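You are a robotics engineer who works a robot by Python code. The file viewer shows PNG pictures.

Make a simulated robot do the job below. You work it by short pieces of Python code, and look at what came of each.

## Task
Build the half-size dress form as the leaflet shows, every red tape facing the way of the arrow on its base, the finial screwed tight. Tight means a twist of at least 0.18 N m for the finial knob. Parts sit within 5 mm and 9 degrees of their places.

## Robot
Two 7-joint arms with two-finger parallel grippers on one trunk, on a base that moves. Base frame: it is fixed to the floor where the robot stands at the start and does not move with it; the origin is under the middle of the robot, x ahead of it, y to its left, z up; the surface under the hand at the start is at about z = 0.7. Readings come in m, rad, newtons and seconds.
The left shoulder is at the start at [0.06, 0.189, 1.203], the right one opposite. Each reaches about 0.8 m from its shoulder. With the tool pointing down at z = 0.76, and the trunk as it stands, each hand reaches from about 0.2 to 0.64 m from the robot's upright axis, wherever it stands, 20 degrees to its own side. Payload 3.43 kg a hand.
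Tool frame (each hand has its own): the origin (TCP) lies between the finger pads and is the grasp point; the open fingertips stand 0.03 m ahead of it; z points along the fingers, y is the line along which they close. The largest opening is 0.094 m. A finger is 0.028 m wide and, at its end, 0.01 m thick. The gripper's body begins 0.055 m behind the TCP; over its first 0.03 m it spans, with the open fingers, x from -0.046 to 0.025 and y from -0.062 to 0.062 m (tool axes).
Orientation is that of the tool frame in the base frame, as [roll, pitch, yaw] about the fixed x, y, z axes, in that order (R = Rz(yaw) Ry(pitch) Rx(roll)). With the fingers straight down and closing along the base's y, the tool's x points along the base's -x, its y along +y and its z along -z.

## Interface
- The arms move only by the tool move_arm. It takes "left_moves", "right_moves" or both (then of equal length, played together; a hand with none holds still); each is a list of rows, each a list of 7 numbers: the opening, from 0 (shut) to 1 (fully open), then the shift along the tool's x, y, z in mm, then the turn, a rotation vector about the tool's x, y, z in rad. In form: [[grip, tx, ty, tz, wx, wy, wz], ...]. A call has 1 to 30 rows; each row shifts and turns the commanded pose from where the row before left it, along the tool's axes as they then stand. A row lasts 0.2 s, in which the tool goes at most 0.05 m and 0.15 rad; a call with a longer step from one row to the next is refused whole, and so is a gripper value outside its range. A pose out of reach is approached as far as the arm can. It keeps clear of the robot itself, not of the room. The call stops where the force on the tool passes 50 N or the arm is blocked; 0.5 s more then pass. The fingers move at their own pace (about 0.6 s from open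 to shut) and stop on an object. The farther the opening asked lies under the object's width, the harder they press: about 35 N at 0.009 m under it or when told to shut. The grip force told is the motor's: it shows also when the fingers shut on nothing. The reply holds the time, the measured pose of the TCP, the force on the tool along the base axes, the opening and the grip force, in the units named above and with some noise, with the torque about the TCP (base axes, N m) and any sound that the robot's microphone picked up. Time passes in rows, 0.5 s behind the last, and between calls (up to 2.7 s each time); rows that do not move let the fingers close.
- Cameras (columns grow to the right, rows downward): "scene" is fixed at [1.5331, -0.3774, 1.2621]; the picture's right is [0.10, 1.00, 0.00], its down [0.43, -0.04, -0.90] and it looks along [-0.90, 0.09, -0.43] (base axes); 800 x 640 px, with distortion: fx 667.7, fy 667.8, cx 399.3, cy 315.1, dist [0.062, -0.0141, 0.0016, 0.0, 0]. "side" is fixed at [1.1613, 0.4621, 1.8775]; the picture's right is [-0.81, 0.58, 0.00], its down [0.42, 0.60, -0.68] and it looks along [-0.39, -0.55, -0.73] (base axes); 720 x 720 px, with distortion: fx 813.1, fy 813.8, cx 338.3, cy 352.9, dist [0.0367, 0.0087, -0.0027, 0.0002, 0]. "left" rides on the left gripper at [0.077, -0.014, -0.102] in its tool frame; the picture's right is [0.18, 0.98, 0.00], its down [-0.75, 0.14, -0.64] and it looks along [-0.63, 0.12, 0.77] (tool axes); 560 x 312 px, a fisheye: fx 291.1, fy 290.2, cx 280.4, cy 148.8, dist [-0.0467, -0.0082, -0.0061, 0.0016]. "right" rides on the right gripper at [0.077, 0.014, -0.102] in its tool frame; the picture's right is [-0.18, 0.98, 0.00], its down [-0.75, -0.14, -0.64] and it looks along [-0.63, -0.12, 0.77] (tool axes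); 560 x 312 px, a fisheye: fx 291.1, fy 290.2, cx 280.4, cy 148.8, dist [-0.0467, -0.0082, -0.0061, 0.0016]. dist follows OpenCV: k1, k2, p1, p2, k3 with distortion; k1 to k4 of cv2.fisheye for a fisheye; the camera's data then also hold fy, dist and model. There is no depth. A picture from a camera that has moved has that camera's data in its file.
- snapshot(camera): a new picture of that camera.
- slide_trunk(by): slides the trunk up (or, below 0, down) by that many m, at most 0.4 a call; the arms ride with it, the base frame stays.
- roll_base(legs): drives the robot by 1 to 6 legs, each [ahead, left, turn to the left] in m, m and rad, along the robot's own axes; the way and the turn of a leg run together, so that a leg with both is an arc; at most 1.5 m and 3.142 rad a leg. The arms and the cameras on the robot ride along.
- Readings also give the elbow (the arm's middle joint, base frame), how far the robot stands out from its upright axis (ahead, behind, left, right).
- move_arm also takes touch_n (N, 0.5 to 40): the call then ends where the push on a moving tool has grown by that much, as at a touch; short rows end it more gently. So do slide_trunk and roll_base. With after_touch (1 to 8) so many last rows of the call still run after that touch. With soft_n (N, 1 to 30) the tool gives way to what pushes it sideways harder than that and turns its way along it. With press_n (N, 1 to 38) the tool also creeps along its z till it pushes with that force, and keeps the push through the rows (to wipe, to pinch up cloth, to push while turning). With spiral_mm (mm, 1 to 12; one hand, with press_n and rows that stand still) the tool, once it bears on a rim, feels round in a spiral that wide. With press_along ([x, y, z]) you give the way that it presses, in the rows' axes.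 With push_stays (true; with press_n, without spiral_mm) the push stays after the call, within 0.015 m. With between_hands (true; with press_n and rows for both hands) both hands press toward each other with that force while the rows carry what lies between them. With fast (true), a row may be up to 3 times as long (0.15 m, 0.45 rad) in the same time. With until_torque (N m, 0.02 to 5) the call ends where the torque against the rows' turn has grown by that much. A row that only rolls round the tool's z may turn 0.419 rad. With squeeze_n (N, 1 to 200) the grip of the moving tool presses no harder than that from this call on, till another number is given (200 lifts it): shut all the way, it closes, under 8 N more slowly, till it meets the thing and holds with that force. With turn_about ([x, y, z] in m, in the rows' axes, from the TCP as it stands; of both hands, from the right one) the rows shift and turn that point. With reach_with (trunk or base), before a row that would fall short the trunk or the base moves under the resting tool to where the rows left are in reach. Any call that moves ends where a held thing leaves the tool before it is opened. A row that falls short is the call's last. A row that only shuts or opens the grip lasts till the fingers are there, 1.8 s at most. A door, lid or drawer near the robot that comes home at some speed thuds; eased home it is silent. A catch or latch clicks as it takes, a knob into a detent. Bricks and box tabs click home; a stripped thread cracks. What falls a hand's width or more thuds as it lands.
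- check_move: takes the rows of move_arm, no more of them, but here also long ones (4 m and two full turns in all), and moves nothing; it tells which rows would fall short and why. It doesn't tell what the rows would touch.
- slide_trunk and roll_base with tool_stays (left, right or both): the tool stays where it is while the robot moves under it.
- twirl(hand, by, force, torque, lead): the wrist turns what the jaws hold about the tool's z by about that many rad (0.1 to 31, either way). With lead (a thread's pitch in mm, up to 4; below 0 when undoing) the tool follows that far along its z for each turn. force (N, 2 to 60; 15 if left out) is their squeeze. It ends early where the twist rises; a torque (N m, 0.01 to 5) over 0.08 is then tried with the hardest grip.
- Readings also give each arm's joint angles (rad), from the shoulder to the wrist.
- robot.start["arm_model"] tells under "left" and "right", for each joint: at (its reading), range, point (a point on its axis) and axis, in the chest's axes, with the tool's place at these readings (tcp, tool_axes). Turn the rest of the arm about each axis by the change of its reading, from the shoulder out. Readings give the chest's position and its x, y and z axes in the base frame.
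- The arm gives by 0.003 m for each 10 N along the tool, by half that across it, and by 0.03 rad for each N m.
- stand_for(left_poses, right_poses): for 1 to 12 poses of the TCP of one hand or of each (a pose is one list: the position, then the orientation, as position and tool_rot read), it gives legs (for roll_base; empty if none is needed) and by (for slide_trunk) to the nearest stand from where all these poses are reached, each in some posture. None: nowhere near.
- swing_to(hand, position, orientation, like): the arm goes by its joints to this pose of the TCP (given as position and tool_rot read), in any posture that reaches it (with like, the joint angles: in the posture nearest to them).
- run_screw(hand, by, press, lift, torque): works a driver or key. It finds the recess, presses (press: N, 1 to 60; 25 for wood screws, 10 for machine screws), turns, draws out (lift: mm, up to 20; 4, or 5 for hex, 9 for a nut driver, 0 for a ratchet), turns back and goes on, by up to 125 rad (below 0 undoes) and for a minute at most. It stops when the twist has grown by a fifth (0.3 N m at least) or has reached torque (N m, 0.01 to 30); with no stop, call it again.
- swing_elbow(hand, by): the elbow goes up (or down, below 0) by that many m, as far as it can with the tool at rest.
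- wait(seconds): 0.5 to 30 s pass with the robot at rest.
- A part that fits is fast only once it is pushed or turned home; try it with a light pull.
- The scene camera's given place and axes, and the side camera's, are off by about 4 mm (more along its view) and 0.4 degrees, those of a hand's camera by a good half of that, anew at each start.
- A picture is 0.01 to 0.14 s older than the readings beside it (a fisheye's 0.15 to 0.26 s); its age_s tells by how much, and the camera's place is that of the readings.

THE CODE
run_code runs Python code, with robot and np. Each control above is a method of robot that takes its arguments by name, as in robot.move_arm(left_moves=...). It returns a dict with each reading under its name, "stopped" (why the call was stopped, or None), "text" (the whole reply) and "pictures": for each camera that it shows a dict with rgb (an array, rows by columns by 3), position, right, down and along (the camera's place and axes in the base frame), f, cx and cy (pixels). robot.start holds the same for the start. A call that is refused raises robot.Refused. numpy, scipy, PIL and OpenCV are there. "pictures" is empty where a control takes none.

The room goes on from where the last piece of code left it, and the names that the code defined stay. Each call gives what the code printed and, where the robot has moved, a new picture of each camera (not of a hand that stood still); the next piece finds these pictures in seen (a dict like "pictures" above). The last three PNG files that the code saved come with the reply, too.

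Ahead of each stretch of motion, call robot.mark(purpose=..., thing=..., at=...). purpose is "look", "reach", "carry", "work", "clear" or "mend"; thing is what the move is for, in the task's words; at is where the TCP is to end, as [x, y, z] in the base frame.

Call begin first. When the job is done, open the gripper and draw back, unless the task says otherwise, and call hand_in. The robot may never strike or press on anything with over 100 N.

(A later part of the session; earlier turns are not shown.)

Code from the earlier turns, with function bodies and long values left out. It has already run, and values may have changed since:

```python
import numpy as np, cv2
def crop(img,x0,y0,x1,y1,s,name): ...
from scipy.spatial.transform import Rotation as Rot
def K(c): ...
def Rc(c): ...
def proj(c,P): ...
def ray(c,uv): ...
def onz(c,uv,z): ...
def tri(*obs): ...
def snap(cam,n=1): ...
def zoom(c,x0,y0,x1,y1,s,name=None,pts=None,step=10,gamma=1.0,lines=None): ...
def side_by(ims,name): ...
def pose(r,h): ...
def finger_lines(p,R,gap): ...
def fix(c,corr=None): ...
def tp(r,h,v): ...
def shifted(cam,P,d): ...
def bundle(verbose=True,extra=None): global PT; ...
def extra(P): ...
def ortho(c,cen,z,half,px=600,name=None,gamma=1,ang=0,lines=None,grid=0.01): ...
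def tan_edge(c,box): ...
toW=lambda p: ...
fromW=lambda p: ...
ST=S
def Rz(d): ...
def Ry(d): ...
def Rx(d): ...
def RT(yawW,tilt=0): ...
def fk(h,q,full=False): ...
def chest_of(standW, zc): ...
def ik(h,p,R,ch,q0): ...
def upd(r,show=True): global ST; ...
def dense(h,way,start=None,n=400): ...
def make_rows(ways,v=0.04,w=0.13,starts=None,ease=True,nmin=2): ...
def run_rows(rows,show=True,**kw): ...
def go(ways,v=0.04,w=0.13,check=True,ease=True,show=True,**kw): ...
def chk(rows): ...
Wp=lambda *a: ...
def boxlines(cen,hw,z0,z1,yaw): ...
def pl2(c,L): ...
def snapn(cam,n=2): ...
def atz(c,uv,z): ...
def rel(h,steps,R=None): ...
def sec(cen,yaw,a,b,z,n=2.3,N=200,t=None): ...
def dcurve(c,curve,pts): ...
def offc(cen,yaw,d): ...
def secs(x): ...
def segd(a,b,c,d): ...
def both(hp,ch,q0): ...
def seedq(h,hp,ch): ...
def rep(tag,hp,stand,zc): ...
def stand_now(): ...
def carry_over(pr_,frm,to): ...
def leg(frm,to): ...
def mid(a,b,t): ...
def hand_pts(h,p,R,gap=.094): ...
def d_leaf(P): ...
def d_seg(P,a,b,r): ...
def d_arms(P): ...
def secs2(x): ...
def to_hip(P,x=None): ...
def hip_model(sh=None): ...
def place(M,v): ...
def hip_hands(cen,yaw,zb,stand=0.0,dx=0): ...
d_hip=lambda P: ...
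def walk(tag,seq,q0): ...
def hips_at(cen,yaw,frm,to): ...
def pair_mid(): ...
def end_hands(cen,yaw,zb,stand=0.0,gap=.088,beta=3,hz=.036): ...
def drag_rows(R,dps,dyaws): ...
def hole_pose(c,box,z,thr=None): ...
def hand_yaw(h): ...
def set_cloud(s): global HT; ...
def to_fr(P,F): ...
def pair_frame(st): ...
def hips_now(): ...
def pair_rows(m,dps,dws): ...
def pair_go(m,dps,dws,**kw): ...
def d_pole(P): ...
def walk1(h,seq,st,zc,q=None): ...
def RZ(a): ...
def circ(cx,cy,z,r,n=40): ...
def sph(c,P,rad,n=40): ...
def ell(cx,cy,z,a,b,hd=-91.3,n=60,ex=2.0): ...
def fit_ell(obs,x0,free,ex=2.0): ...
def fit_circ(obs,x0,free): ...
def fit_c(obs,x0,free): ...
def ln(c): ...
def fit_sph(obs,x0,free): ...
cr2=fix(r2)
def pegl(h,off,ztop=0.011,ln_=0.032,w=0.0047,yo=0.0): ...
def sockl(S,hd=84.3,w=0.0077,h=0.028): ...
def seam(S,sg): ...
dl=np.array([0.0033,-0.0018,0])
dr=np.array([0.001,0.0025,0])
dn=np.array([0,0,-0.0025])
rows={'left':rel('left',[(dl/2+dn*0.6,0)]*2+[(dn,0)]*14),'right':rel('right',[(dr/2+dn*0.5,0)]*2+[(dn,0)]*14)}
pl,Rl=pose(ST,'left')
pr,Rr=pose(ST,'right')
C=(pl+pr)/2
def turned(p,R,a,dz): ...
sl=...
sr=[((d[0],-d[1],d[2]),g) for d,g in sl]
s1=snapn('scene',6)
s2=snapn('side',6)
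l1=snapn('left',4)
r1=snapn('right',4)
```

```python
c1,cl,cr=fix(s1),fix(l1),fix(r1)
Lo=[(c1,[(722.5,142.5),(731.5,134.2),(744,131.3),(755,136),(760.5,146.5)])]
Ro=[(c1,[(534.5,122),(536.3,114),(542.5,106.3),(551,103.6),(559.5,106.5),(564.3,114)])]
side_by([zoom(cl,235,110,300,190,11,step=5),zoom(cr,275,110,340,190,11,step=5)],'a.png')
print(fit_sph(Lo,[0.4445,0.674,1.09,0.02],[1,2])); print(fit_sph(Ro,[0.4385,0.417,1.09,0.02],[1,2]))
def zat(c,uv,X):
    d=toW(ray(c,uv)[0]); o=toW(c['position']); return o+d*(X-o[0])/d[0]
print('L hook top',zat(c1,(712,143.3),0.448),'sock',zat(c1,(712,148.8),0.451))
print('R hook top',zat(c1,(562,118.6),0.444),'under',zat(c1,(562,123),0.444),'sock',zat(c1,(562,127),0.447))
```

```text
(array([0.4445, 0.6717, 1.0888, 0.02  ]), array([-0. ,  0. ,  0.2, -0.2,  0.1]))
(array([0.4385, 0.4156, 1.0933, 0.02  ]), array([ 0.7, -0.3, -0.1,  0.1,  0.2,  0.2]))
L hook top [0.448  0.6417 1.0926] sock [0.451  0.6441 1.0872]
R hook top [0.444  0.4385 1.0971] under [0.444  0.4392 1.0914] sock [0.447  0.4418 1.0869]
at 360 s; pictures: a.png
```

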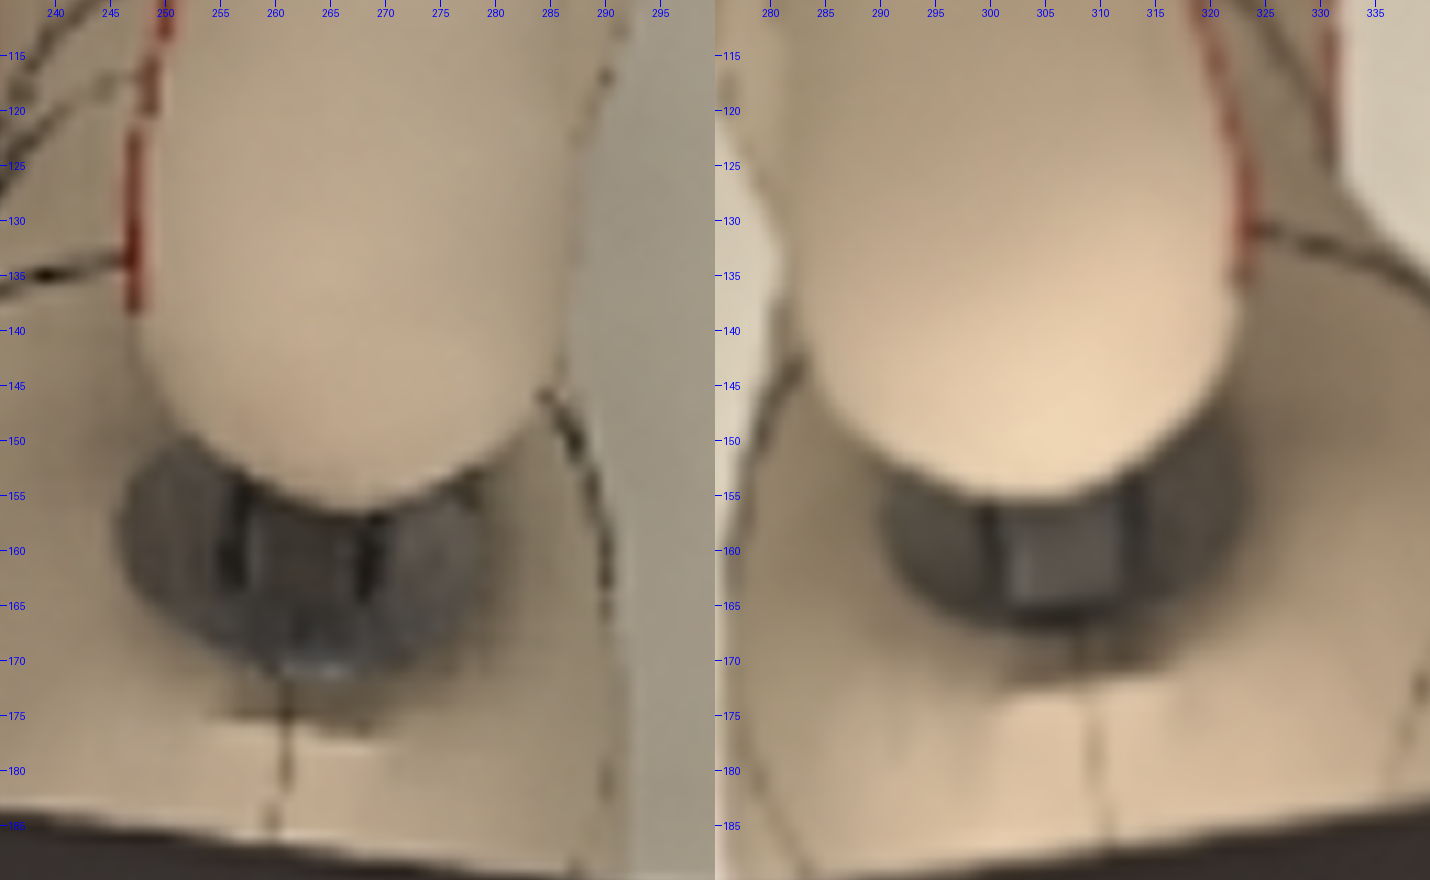

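```python
xR,f=fit_sph([(cr,[(282.3,138),(284.5,146.5),(290,152),(297,154.8),(304,155.5),(312,153.3),(319,148),(322.5,140)])],[0.4385,0.417,1.0933,0.02],[0,1]); print(xR,f)
tx,ty=(xR[0]+0.4380)/2,(xR[1]+0.4175)/2
RR=RT(88.3)
robot.mark(purpose='mend',thing='right arm of the form',at=Wp(tx,ty,1.105).tolist())
r=go({'right':[(Wp(tx,0.385,1.19),RR,0.66),(Wp(tx,ty-0.002,1.155),RR,0.64),(Wp(tx,ty,1.135),RR,0.62)]},v=0.028)
if not r['stopped']:
    r=go({'right':[(Wp(tx,ty,1.1095),RR,0.56)]},v=0.01,touch_n=4)
r1=snapn('right',4)
side_by([zoom(r1,215,50,350,200,5),zoom(cr2,215,50,350,200,5)],'a.png')
```

```text
[0.4374 0.4127 1.0933 0.02  ] [-0.1  0.6  0.3 -0.3 -0.3 -0.2  0.4  0.2]
stopped: None
  | right joints allow a turn about the tool's z of: [4.014, -1.745]
left W [0.4425 0.7823 1.2171] z [ 0.    -0.004 -1.   ] x [ 0.031  1.    -0.004] F [0.6 0.6 0.4] T [ 0.01  0.   -0.01] gap 0.0659 gf 0.0 q [0.342, -0.145, 0.363, 2.164, 0.005, 0.757, -1.948]
right W [0.437  0.4147 1.1343] z [-0.003 -0.003 -1.   ] x [-0.028 -1.     0.003] F [ 0.1 -0.5 -0.4] T [ 0.02 -0.03  0.02] gap 0.0587 gf 0.1 q [-0.386, -0.003, 0.531, 2.175, -0.003, 0.443, -1.152]
stand W [0.1384 0.5066] 0.18 chest z 1.2905 t 362.2
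stopped: None
  | right joints allow a turn about the tool's z of: [4.014, -1.745]
left W [0.4426 0.7823 1.2171] z [ 0.    -0.004 -1.   ] x [ 0.031  1.    -0.004] F [ 0.5 -0.2  0. ] T [-0.   -0.02  0.02] gap 0.0659 gf 0.0 q [0.342, -0.145, 0.363, 2.164, 0.005, 0.757, -1.948]
right W [0.4389 0.4164 1.1093] z [ 0.002  0.003 -1.   ] x [-0.029 -1.    -0.003] F [-0.7  0.1  0. ] T [-0.03 -0.03  0.02] gap 0.0523 gf 0.0 q [-0.387, 0.052, 0.583, 2.155, 0.005, 0.349, -1.159]
stand W [0.1384 0.5066] 0.18 chest z 1.2905 t 363.9
at 364 s; pictures: scene, right, side, a.png
```

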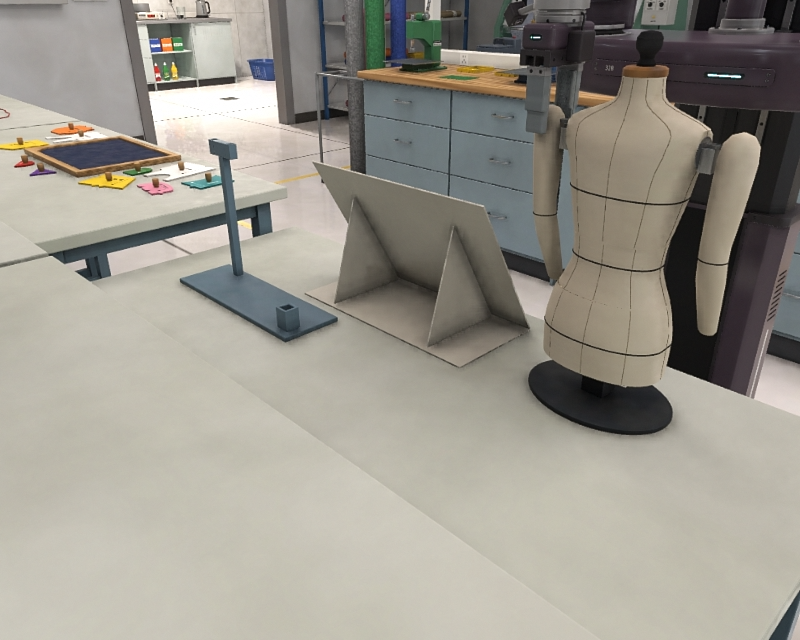

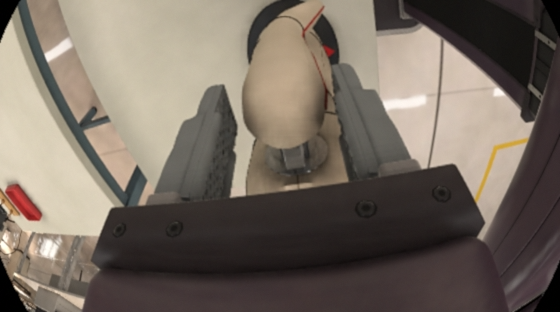

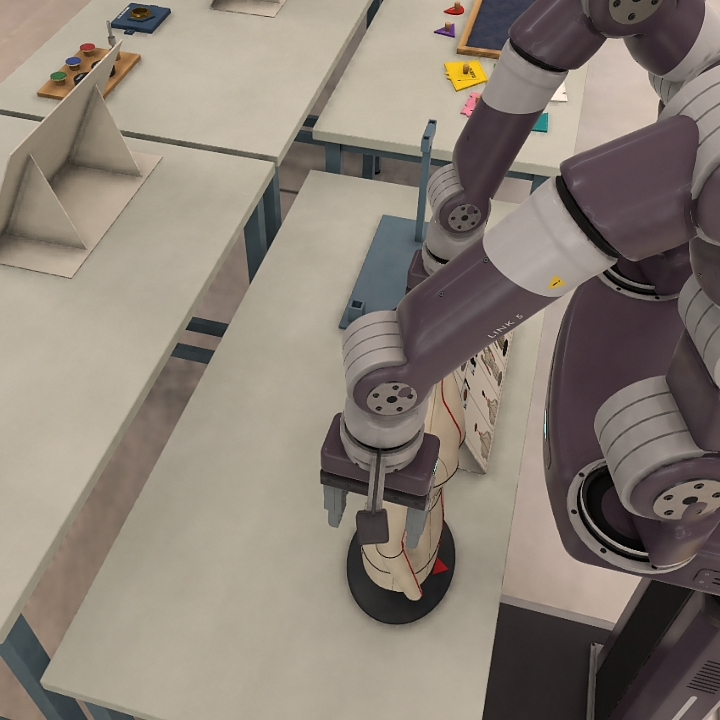

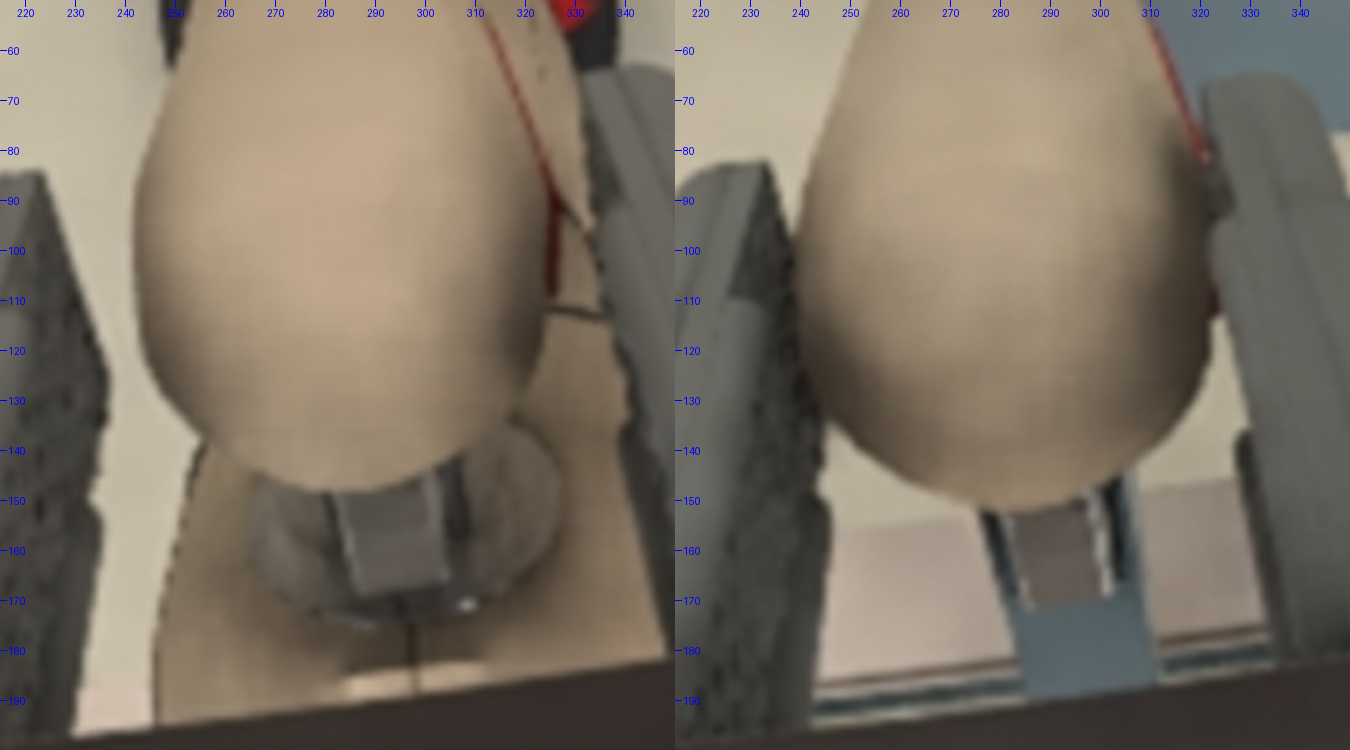

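```python
r=run_rows({'right':rel('right',[((-0.001,0,0),0.49),((0,0,0),0.44),((0,0,0),0.38),((0,0,0),0.25),((0,0,0),0.0)])})
p,R=pose(ST,'right'); z0=p[2]
robot.mark(purpose='work',thing='right arm of the form',at=(p-np.array([0,0,0.005])).tolist())
wv=R.T@fromW([-np.radians(0.8),0,0])/4
d=R.T@fromW([0,0.0001,0])*1000
rows=[[0.0,*d.tolist(),*wv.tolist()]]*4+[[0.0,0,0,0,0,0,0]]*6
r=run_rows({'right':rows},press_n=7)
print('sank',z0-pose(ST,'right')[0][2])
s1=snapn('scene',6); r1=snapn('right',4)
side_by([zoom(s1,530,90,590,170,10,step=5),zoom(s1,685,110,765,190,10,step=5,gamma=0.7),zoom(r1,255,130,335,200,7)],'a.png')
```

```text
stopped: None
  | right joints allow a turn about the tool's z of: [4.014, -1.745]
left W [0.4425 0.7823 1.2171] z [ 0.    -0.004 -1.   ] x [ 0.031  1.    -0.004] F [-0.5 -0.3  0.4] T [ 0.02  0.02 -0.02] gap 0.0659 gf 0.1 q [0.342, -0.145, 0.363, 2.164, 0.005, 0.757, -1.948]
right W [0.4377 0.4157 1.1103] z [-0.     0.001 -1.   ] x [-0.029 -1.    -0.001] F [-1.1 -0.8  0.6] T [-0.02 -0.02  0.04] gap 0.042 gf 34.1 q [-0.387, 0.051, 0.583, 2.157, 0.005, 0.349, -1.159]
stand W [0.1384 0.5066] 0.18 chest z 1.2905 t 365.6
stopped: None
  | right joints allow a turn about the tool's z of: [4.014, -1.92]
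left W [0.4426 0.7811 1.2177] z [ 0.    -0.004 -1.   ] x [ 0.031  1.    -0.004] F [-0.6  0.4 -0.4] T [ 0.03 -0.03  0.  ] gap 0.0659 gf 0.1 q [0.342, -0.143, 0.363, 2.164, 0.005, 0.757, -1.948]
right W [0.436  0.4162 1.1071] z [ 0.    -0.012 -1.   ] x [-0.029 -1.     0.012] F [-0.3 -2.3  6.3] T [-0.04 -0.   -0.02] gap 0.042 gf 34.4 q [-0.4, 0.058, 0.585, 2.154, -0.035, 0.349, -1.108]
stand W [0.1384 0.5066] 0.18 chest z 1.2905 t 367.9
sank 0.0032000000000000917
at 368 s; pictures: scene, right, side, a.png
```

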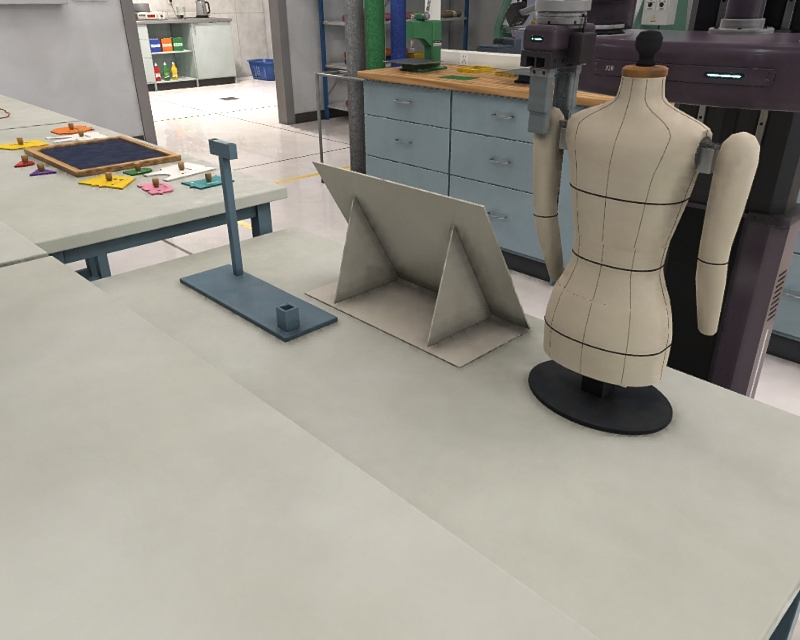

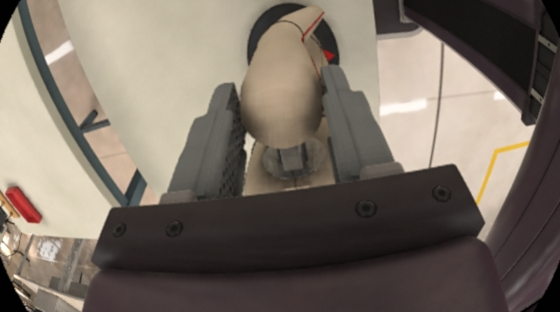

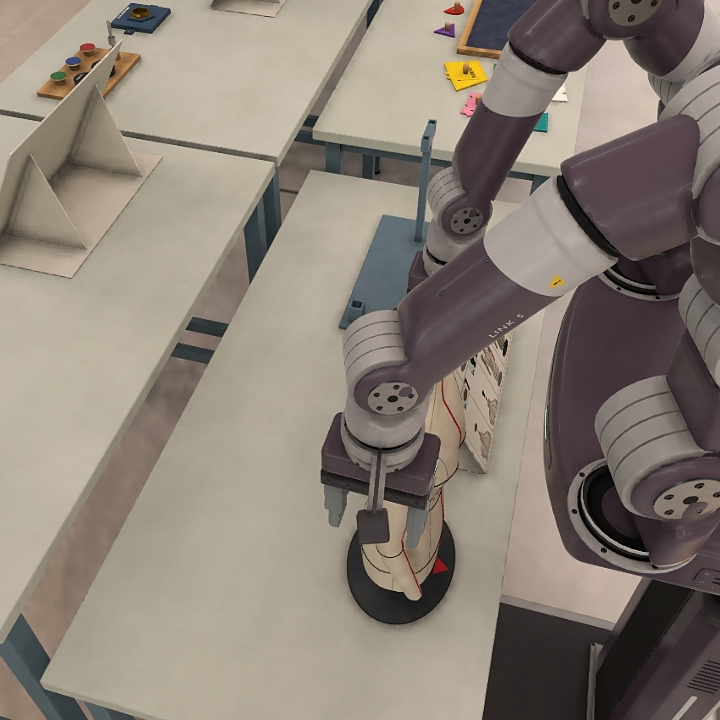

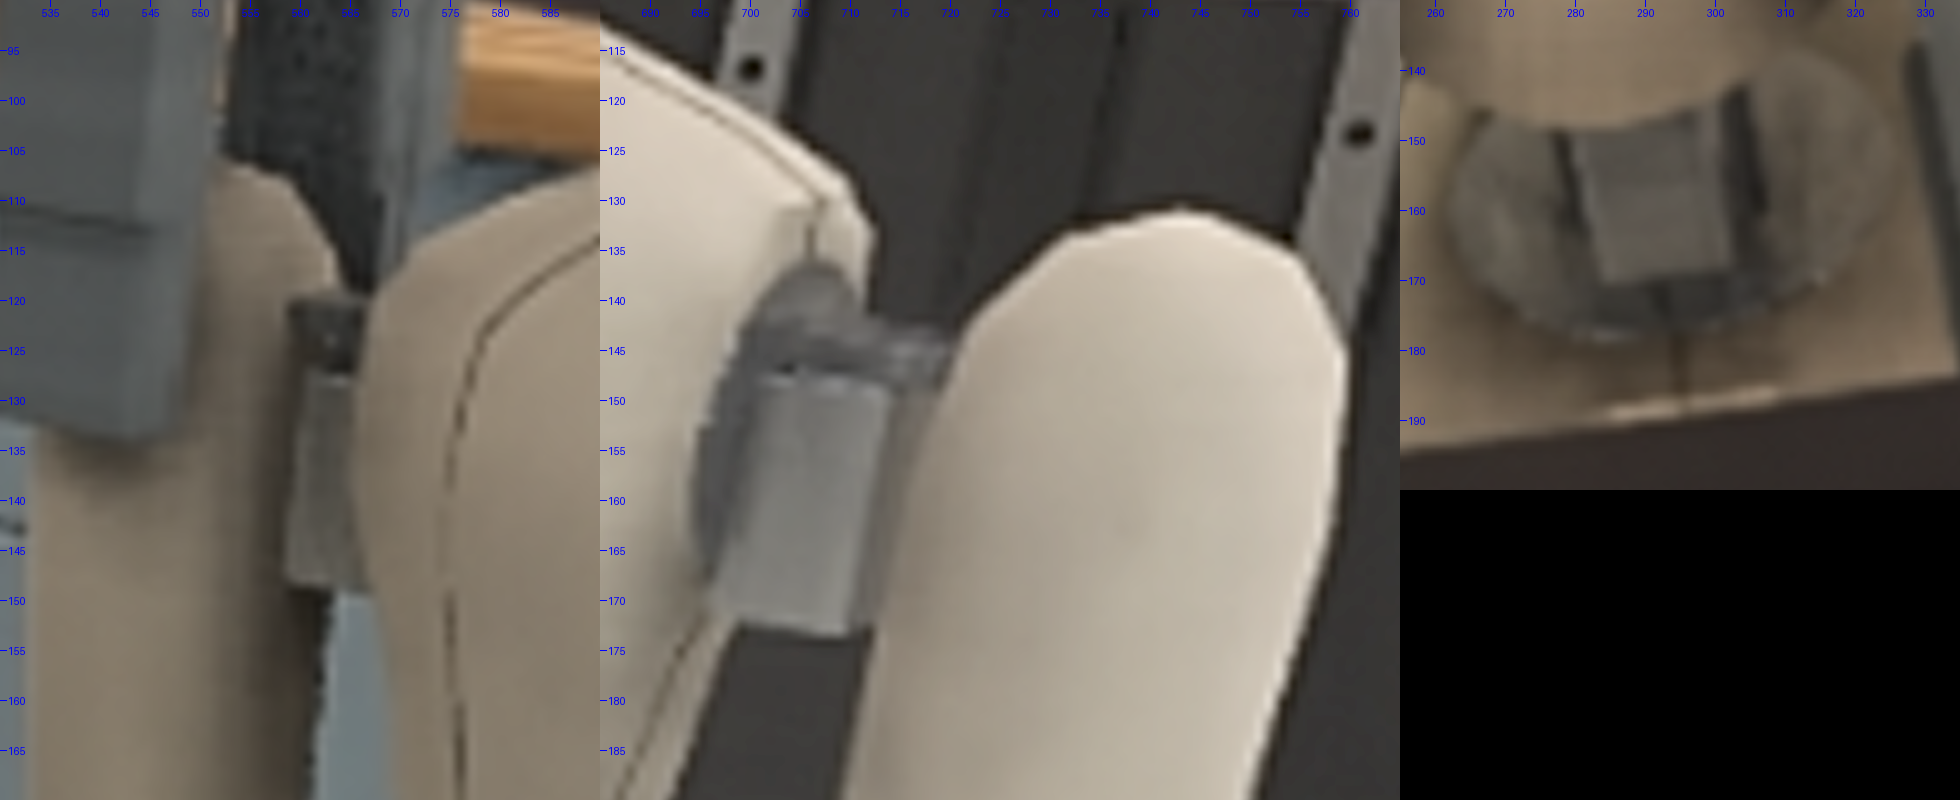

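```python
p,R=pose(ST,'right')
piv=p+R@np.array([-0.032,0,0.032])
def about(p,R,piv,a,d):
    Q=Rot.from_rotvec(fromW([np.radians(a),0,0])).as_matrix(); return (piv+Q@(p-piv)+fromW(d),Q@R,0)
robot.mark(purpose='mend',thing='right arm of the form',at=(p-np.array([0,0,0.003])).tolist())
r=go({'right':[about(p,R,piv,-0.4,[0,-0.0004,0.0016]),about(p,R,piv,-1.4,[0,-0.0005,0.002])]},v=0.001,w=0.008)
r=upd(robot.wait(seconds=0.5),False); print(toW(r['right_mean force']),toW(r['right_ft_torque']))
s1=snapn('scene',6); r1=snapn('right',4)
side_by([zoom(s1,520,90,590,290,5,step=10),zoom(r1,225,0,345,200,5),zoom(cr2,225,0,345,200,5)],'a.png')
```

```text
stopped: None
  | right joints allow a turn about the tool's z of: [4.014, -1.92]
left W [0.4429 0.7814 1.2177] z [ 0.    -0.004 -1.   ] x [ 0.031  1.    -0.004] F [-0.5  0.2 -0.5] T [-0.02  0.    0.01] gap 0.0659 gf 0.1 q [0.342, -0.145, 0.363, 2.164, 0.005, 0.757, -1.948]
right W [0.4376 0.4182 1.1093] z [ 0.004 -0.036 -0.999] x [-0.027 -0.999  0.036] F [-0.   0.1 -0.2] T [ 0.03  0.   -0.02] gap 0.042 gf 34.6 q [-0.417, 0.058, 0.583, 2.149, -0.094, 0.363, -1.037]
stand W [0.1384 0.5066] 0.18 chest z 1.2905 t 369.5
[-0.0699  0.3268  0.1   ] [ 0.0296 -0.0111  0.    ]
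at 370 s; pictures: scene, side, a.png
```

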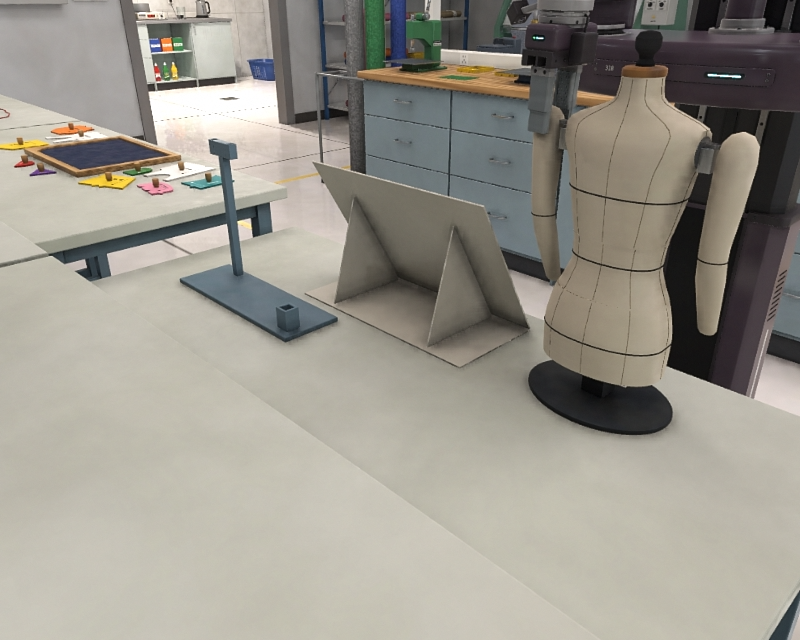

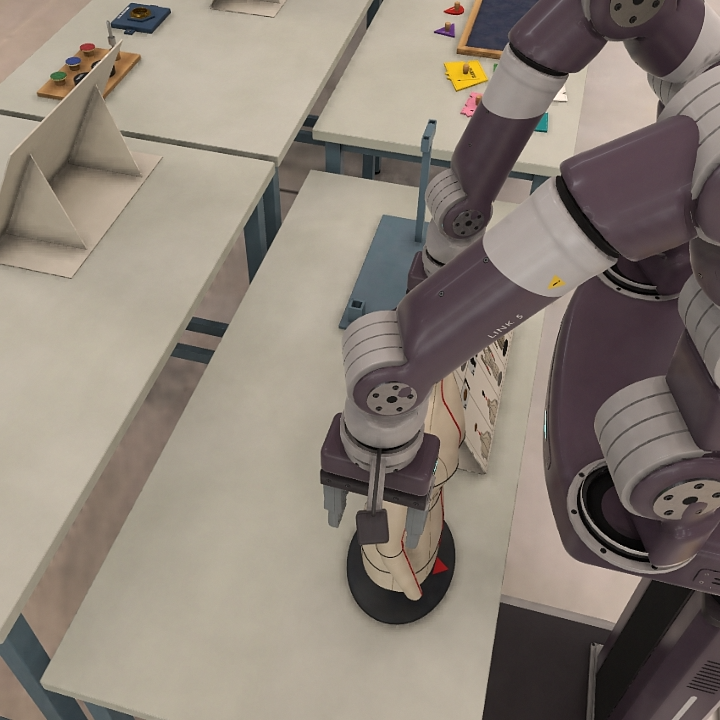

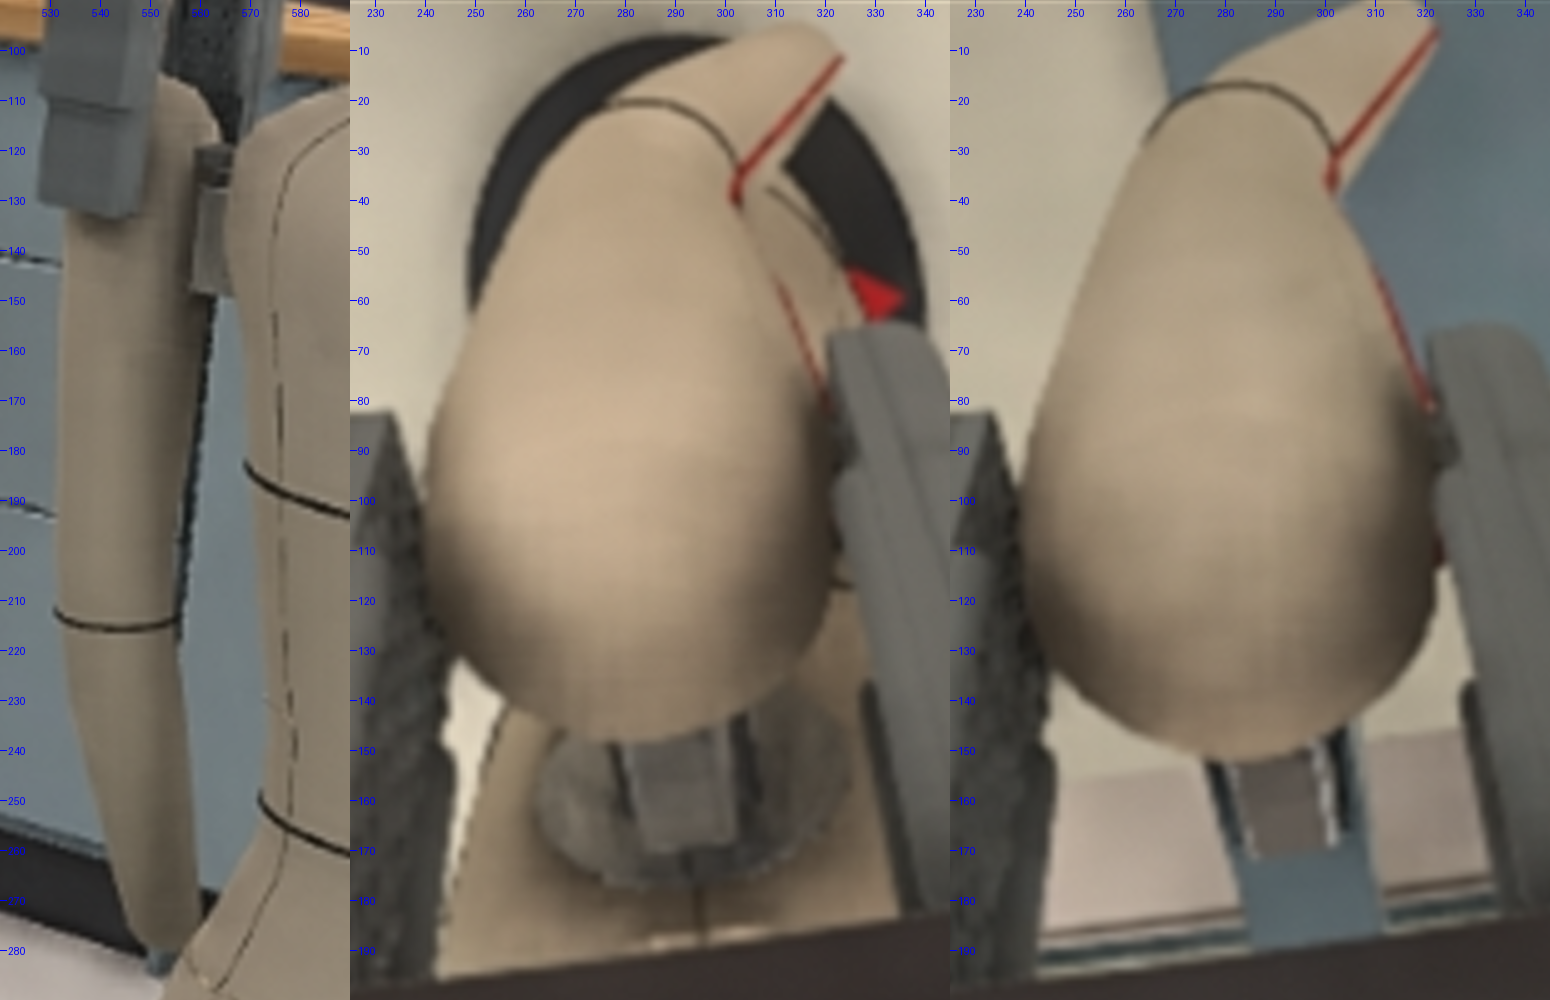

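```python
p,R=pose(ST,'right'); z0=p[2]
wv=R.T@fromW([-np.radians(0.5),0,0])/9
d=R.T@fromW([0,0.00003,-0.0008])*1000
r=run_rows({'right':[[0.0,*d.tolist(),*wv.tolist()]]*9},touch_n=3.5)
print('sank',z0-pose(ST,'right')[0][2])
s1=snapn('scene',6); r1=snapn('right',4)
side_by([zoom(s1,530,90,590,170,10,step=5),zoom(s1,685,110,765,190,10,step=5,gamma=0.7),zoom(r1,225,0,345,200,4)],'a.png')
```

```text
stopped: stopped in row 8 (right hand): the force on the tool changed by as much as was asked; the commanded pose now lies on the row's line, as far along as the tool got
  | right joints allow a turn about the tool's z of: [4.014, -1.92]
  | stopped in row 8 (right hand): the force on the tool changed by as much as was asked; the commanded pose now lies on the row's line, as far along as the tool got
left W [0.4437 0.7824 1.2171] z [ 0.    -0.004 -1.   ] x [ 0.031  1.    -0.004] F [-0.8  0.6 -0.1] T [ 0.01 -0.02  0.03] gap 0.0659 gf 0.1 q [0.342, -0.145, 0.363, 2.164, 0.005, 0.757, -1.948]
right W [0.4369 0.4173 1.1042] z [ 0.004 -0.043 -0.999] x [-0.027 -0.999  0.043] F [0.4 1.  0.2] T [-0.01 -0.04  0.01] gap 0.042 gf 34.4 q [-0.424, 0.07, 0.592, 2.142, -0.113, 0.354, -1.012]
stand W [0.1384 0.5066] 0.18 chest z 1.2905 t 372.1
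sank 0.004999999999999893
at 372 s; pictures: scene, right, side, a.png
```

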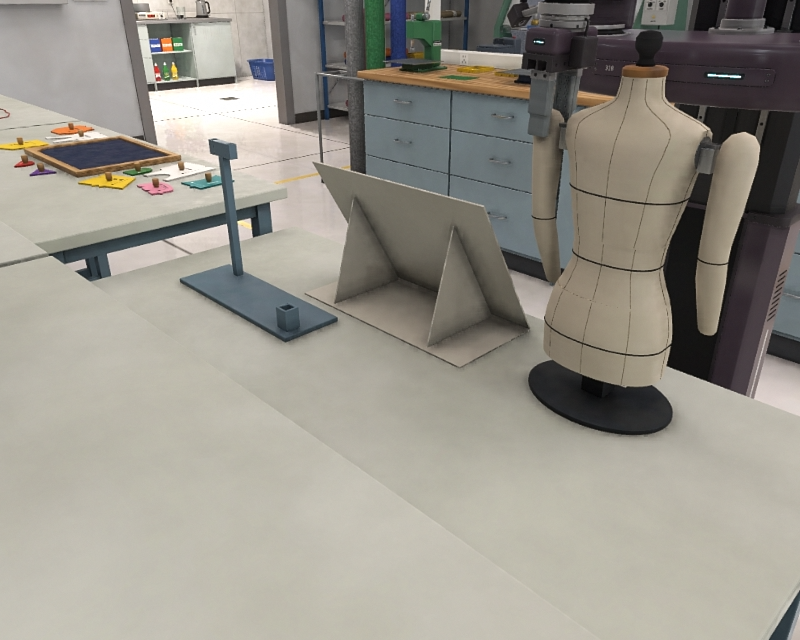

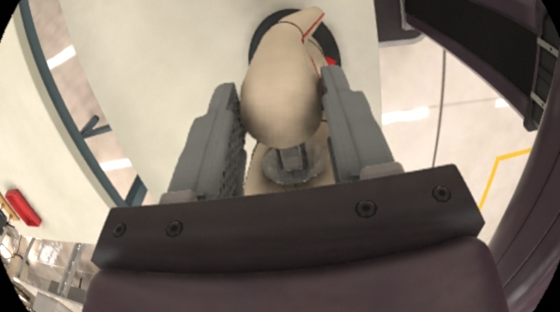

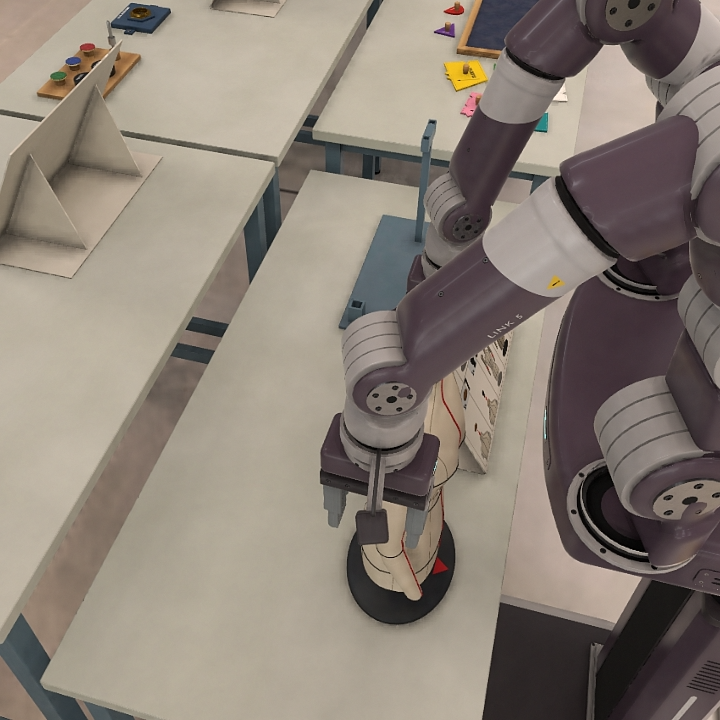

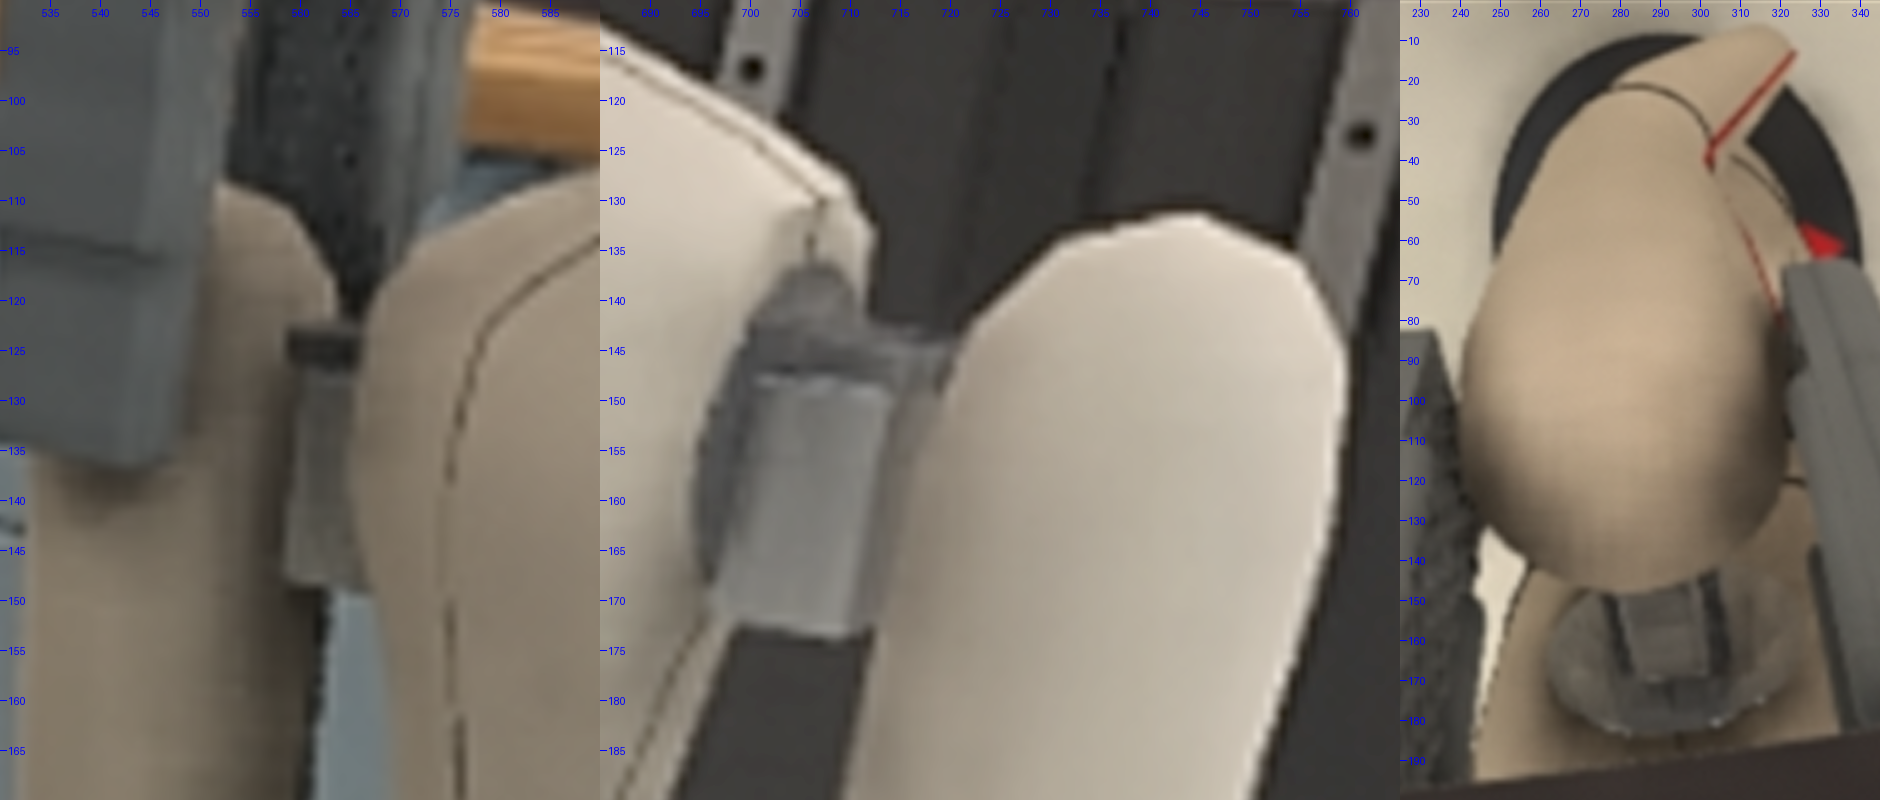

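```python
robot.mark(purpose='clear',thing='right arm of the form',at=Wp(0.437,0.31,1.215).tolist())
r=run_rows({'right':rel('right',sr)})
s1=snapn('scene',6); s2=snapn('side',6); l1=snapn('left',4); r1=snapn('right',4); c1,c2,cl,cr=fix(s1),fix(s2),fix(l1),fix(r1)
side_by([zoom(s1,515,20,775,440,2.6,step=20),zoom(s2,335,325,480,635,3.5,step=20)],'a.png')
side_by([zoom(s1,530,90,590,170,10,step=5),zoom(s1,685,110,765,190,10,step=5,gamma=0.7)],'b.png')
side_by([zoom(l1,200,25,320,195,6),zoom(r1,245,20,365,195,6)],'c.png')
```

```text
stopped: None
  | right joints allow a turn about the tool's z of: [4.363, -1.396]
left W [0.4421 0.7828 1.2174] z [ 0.    -0.004 -1.   ] x [ 0.031  1.    -0.004] F [-1.   0.3  0.2] T [-0.01  0.02  0.01] gap 0.0659 gf 0.1 q [0.342, -0.14, 0.37, 2.166, 0.005, 0.745, -1.948]
right W [0.4373 0.3114 1.2143] z [ 0.002 -0.04  -0.999] x [-0.025 -0.999  0.04 ] F [-0.7  1.   0.2] T [-0.01  0.05  0.04] gap 0.0657 gf 0.1 q [-0.002, -0.199, 0.379, 2.238, -0.061, 0.723, -1.496]
stand W [0.1384 0.5066] 0.18 chest z 1.2941 t 374.6
at 375 s; pictures: scene, right, side, a.png, b.png, c.png
```

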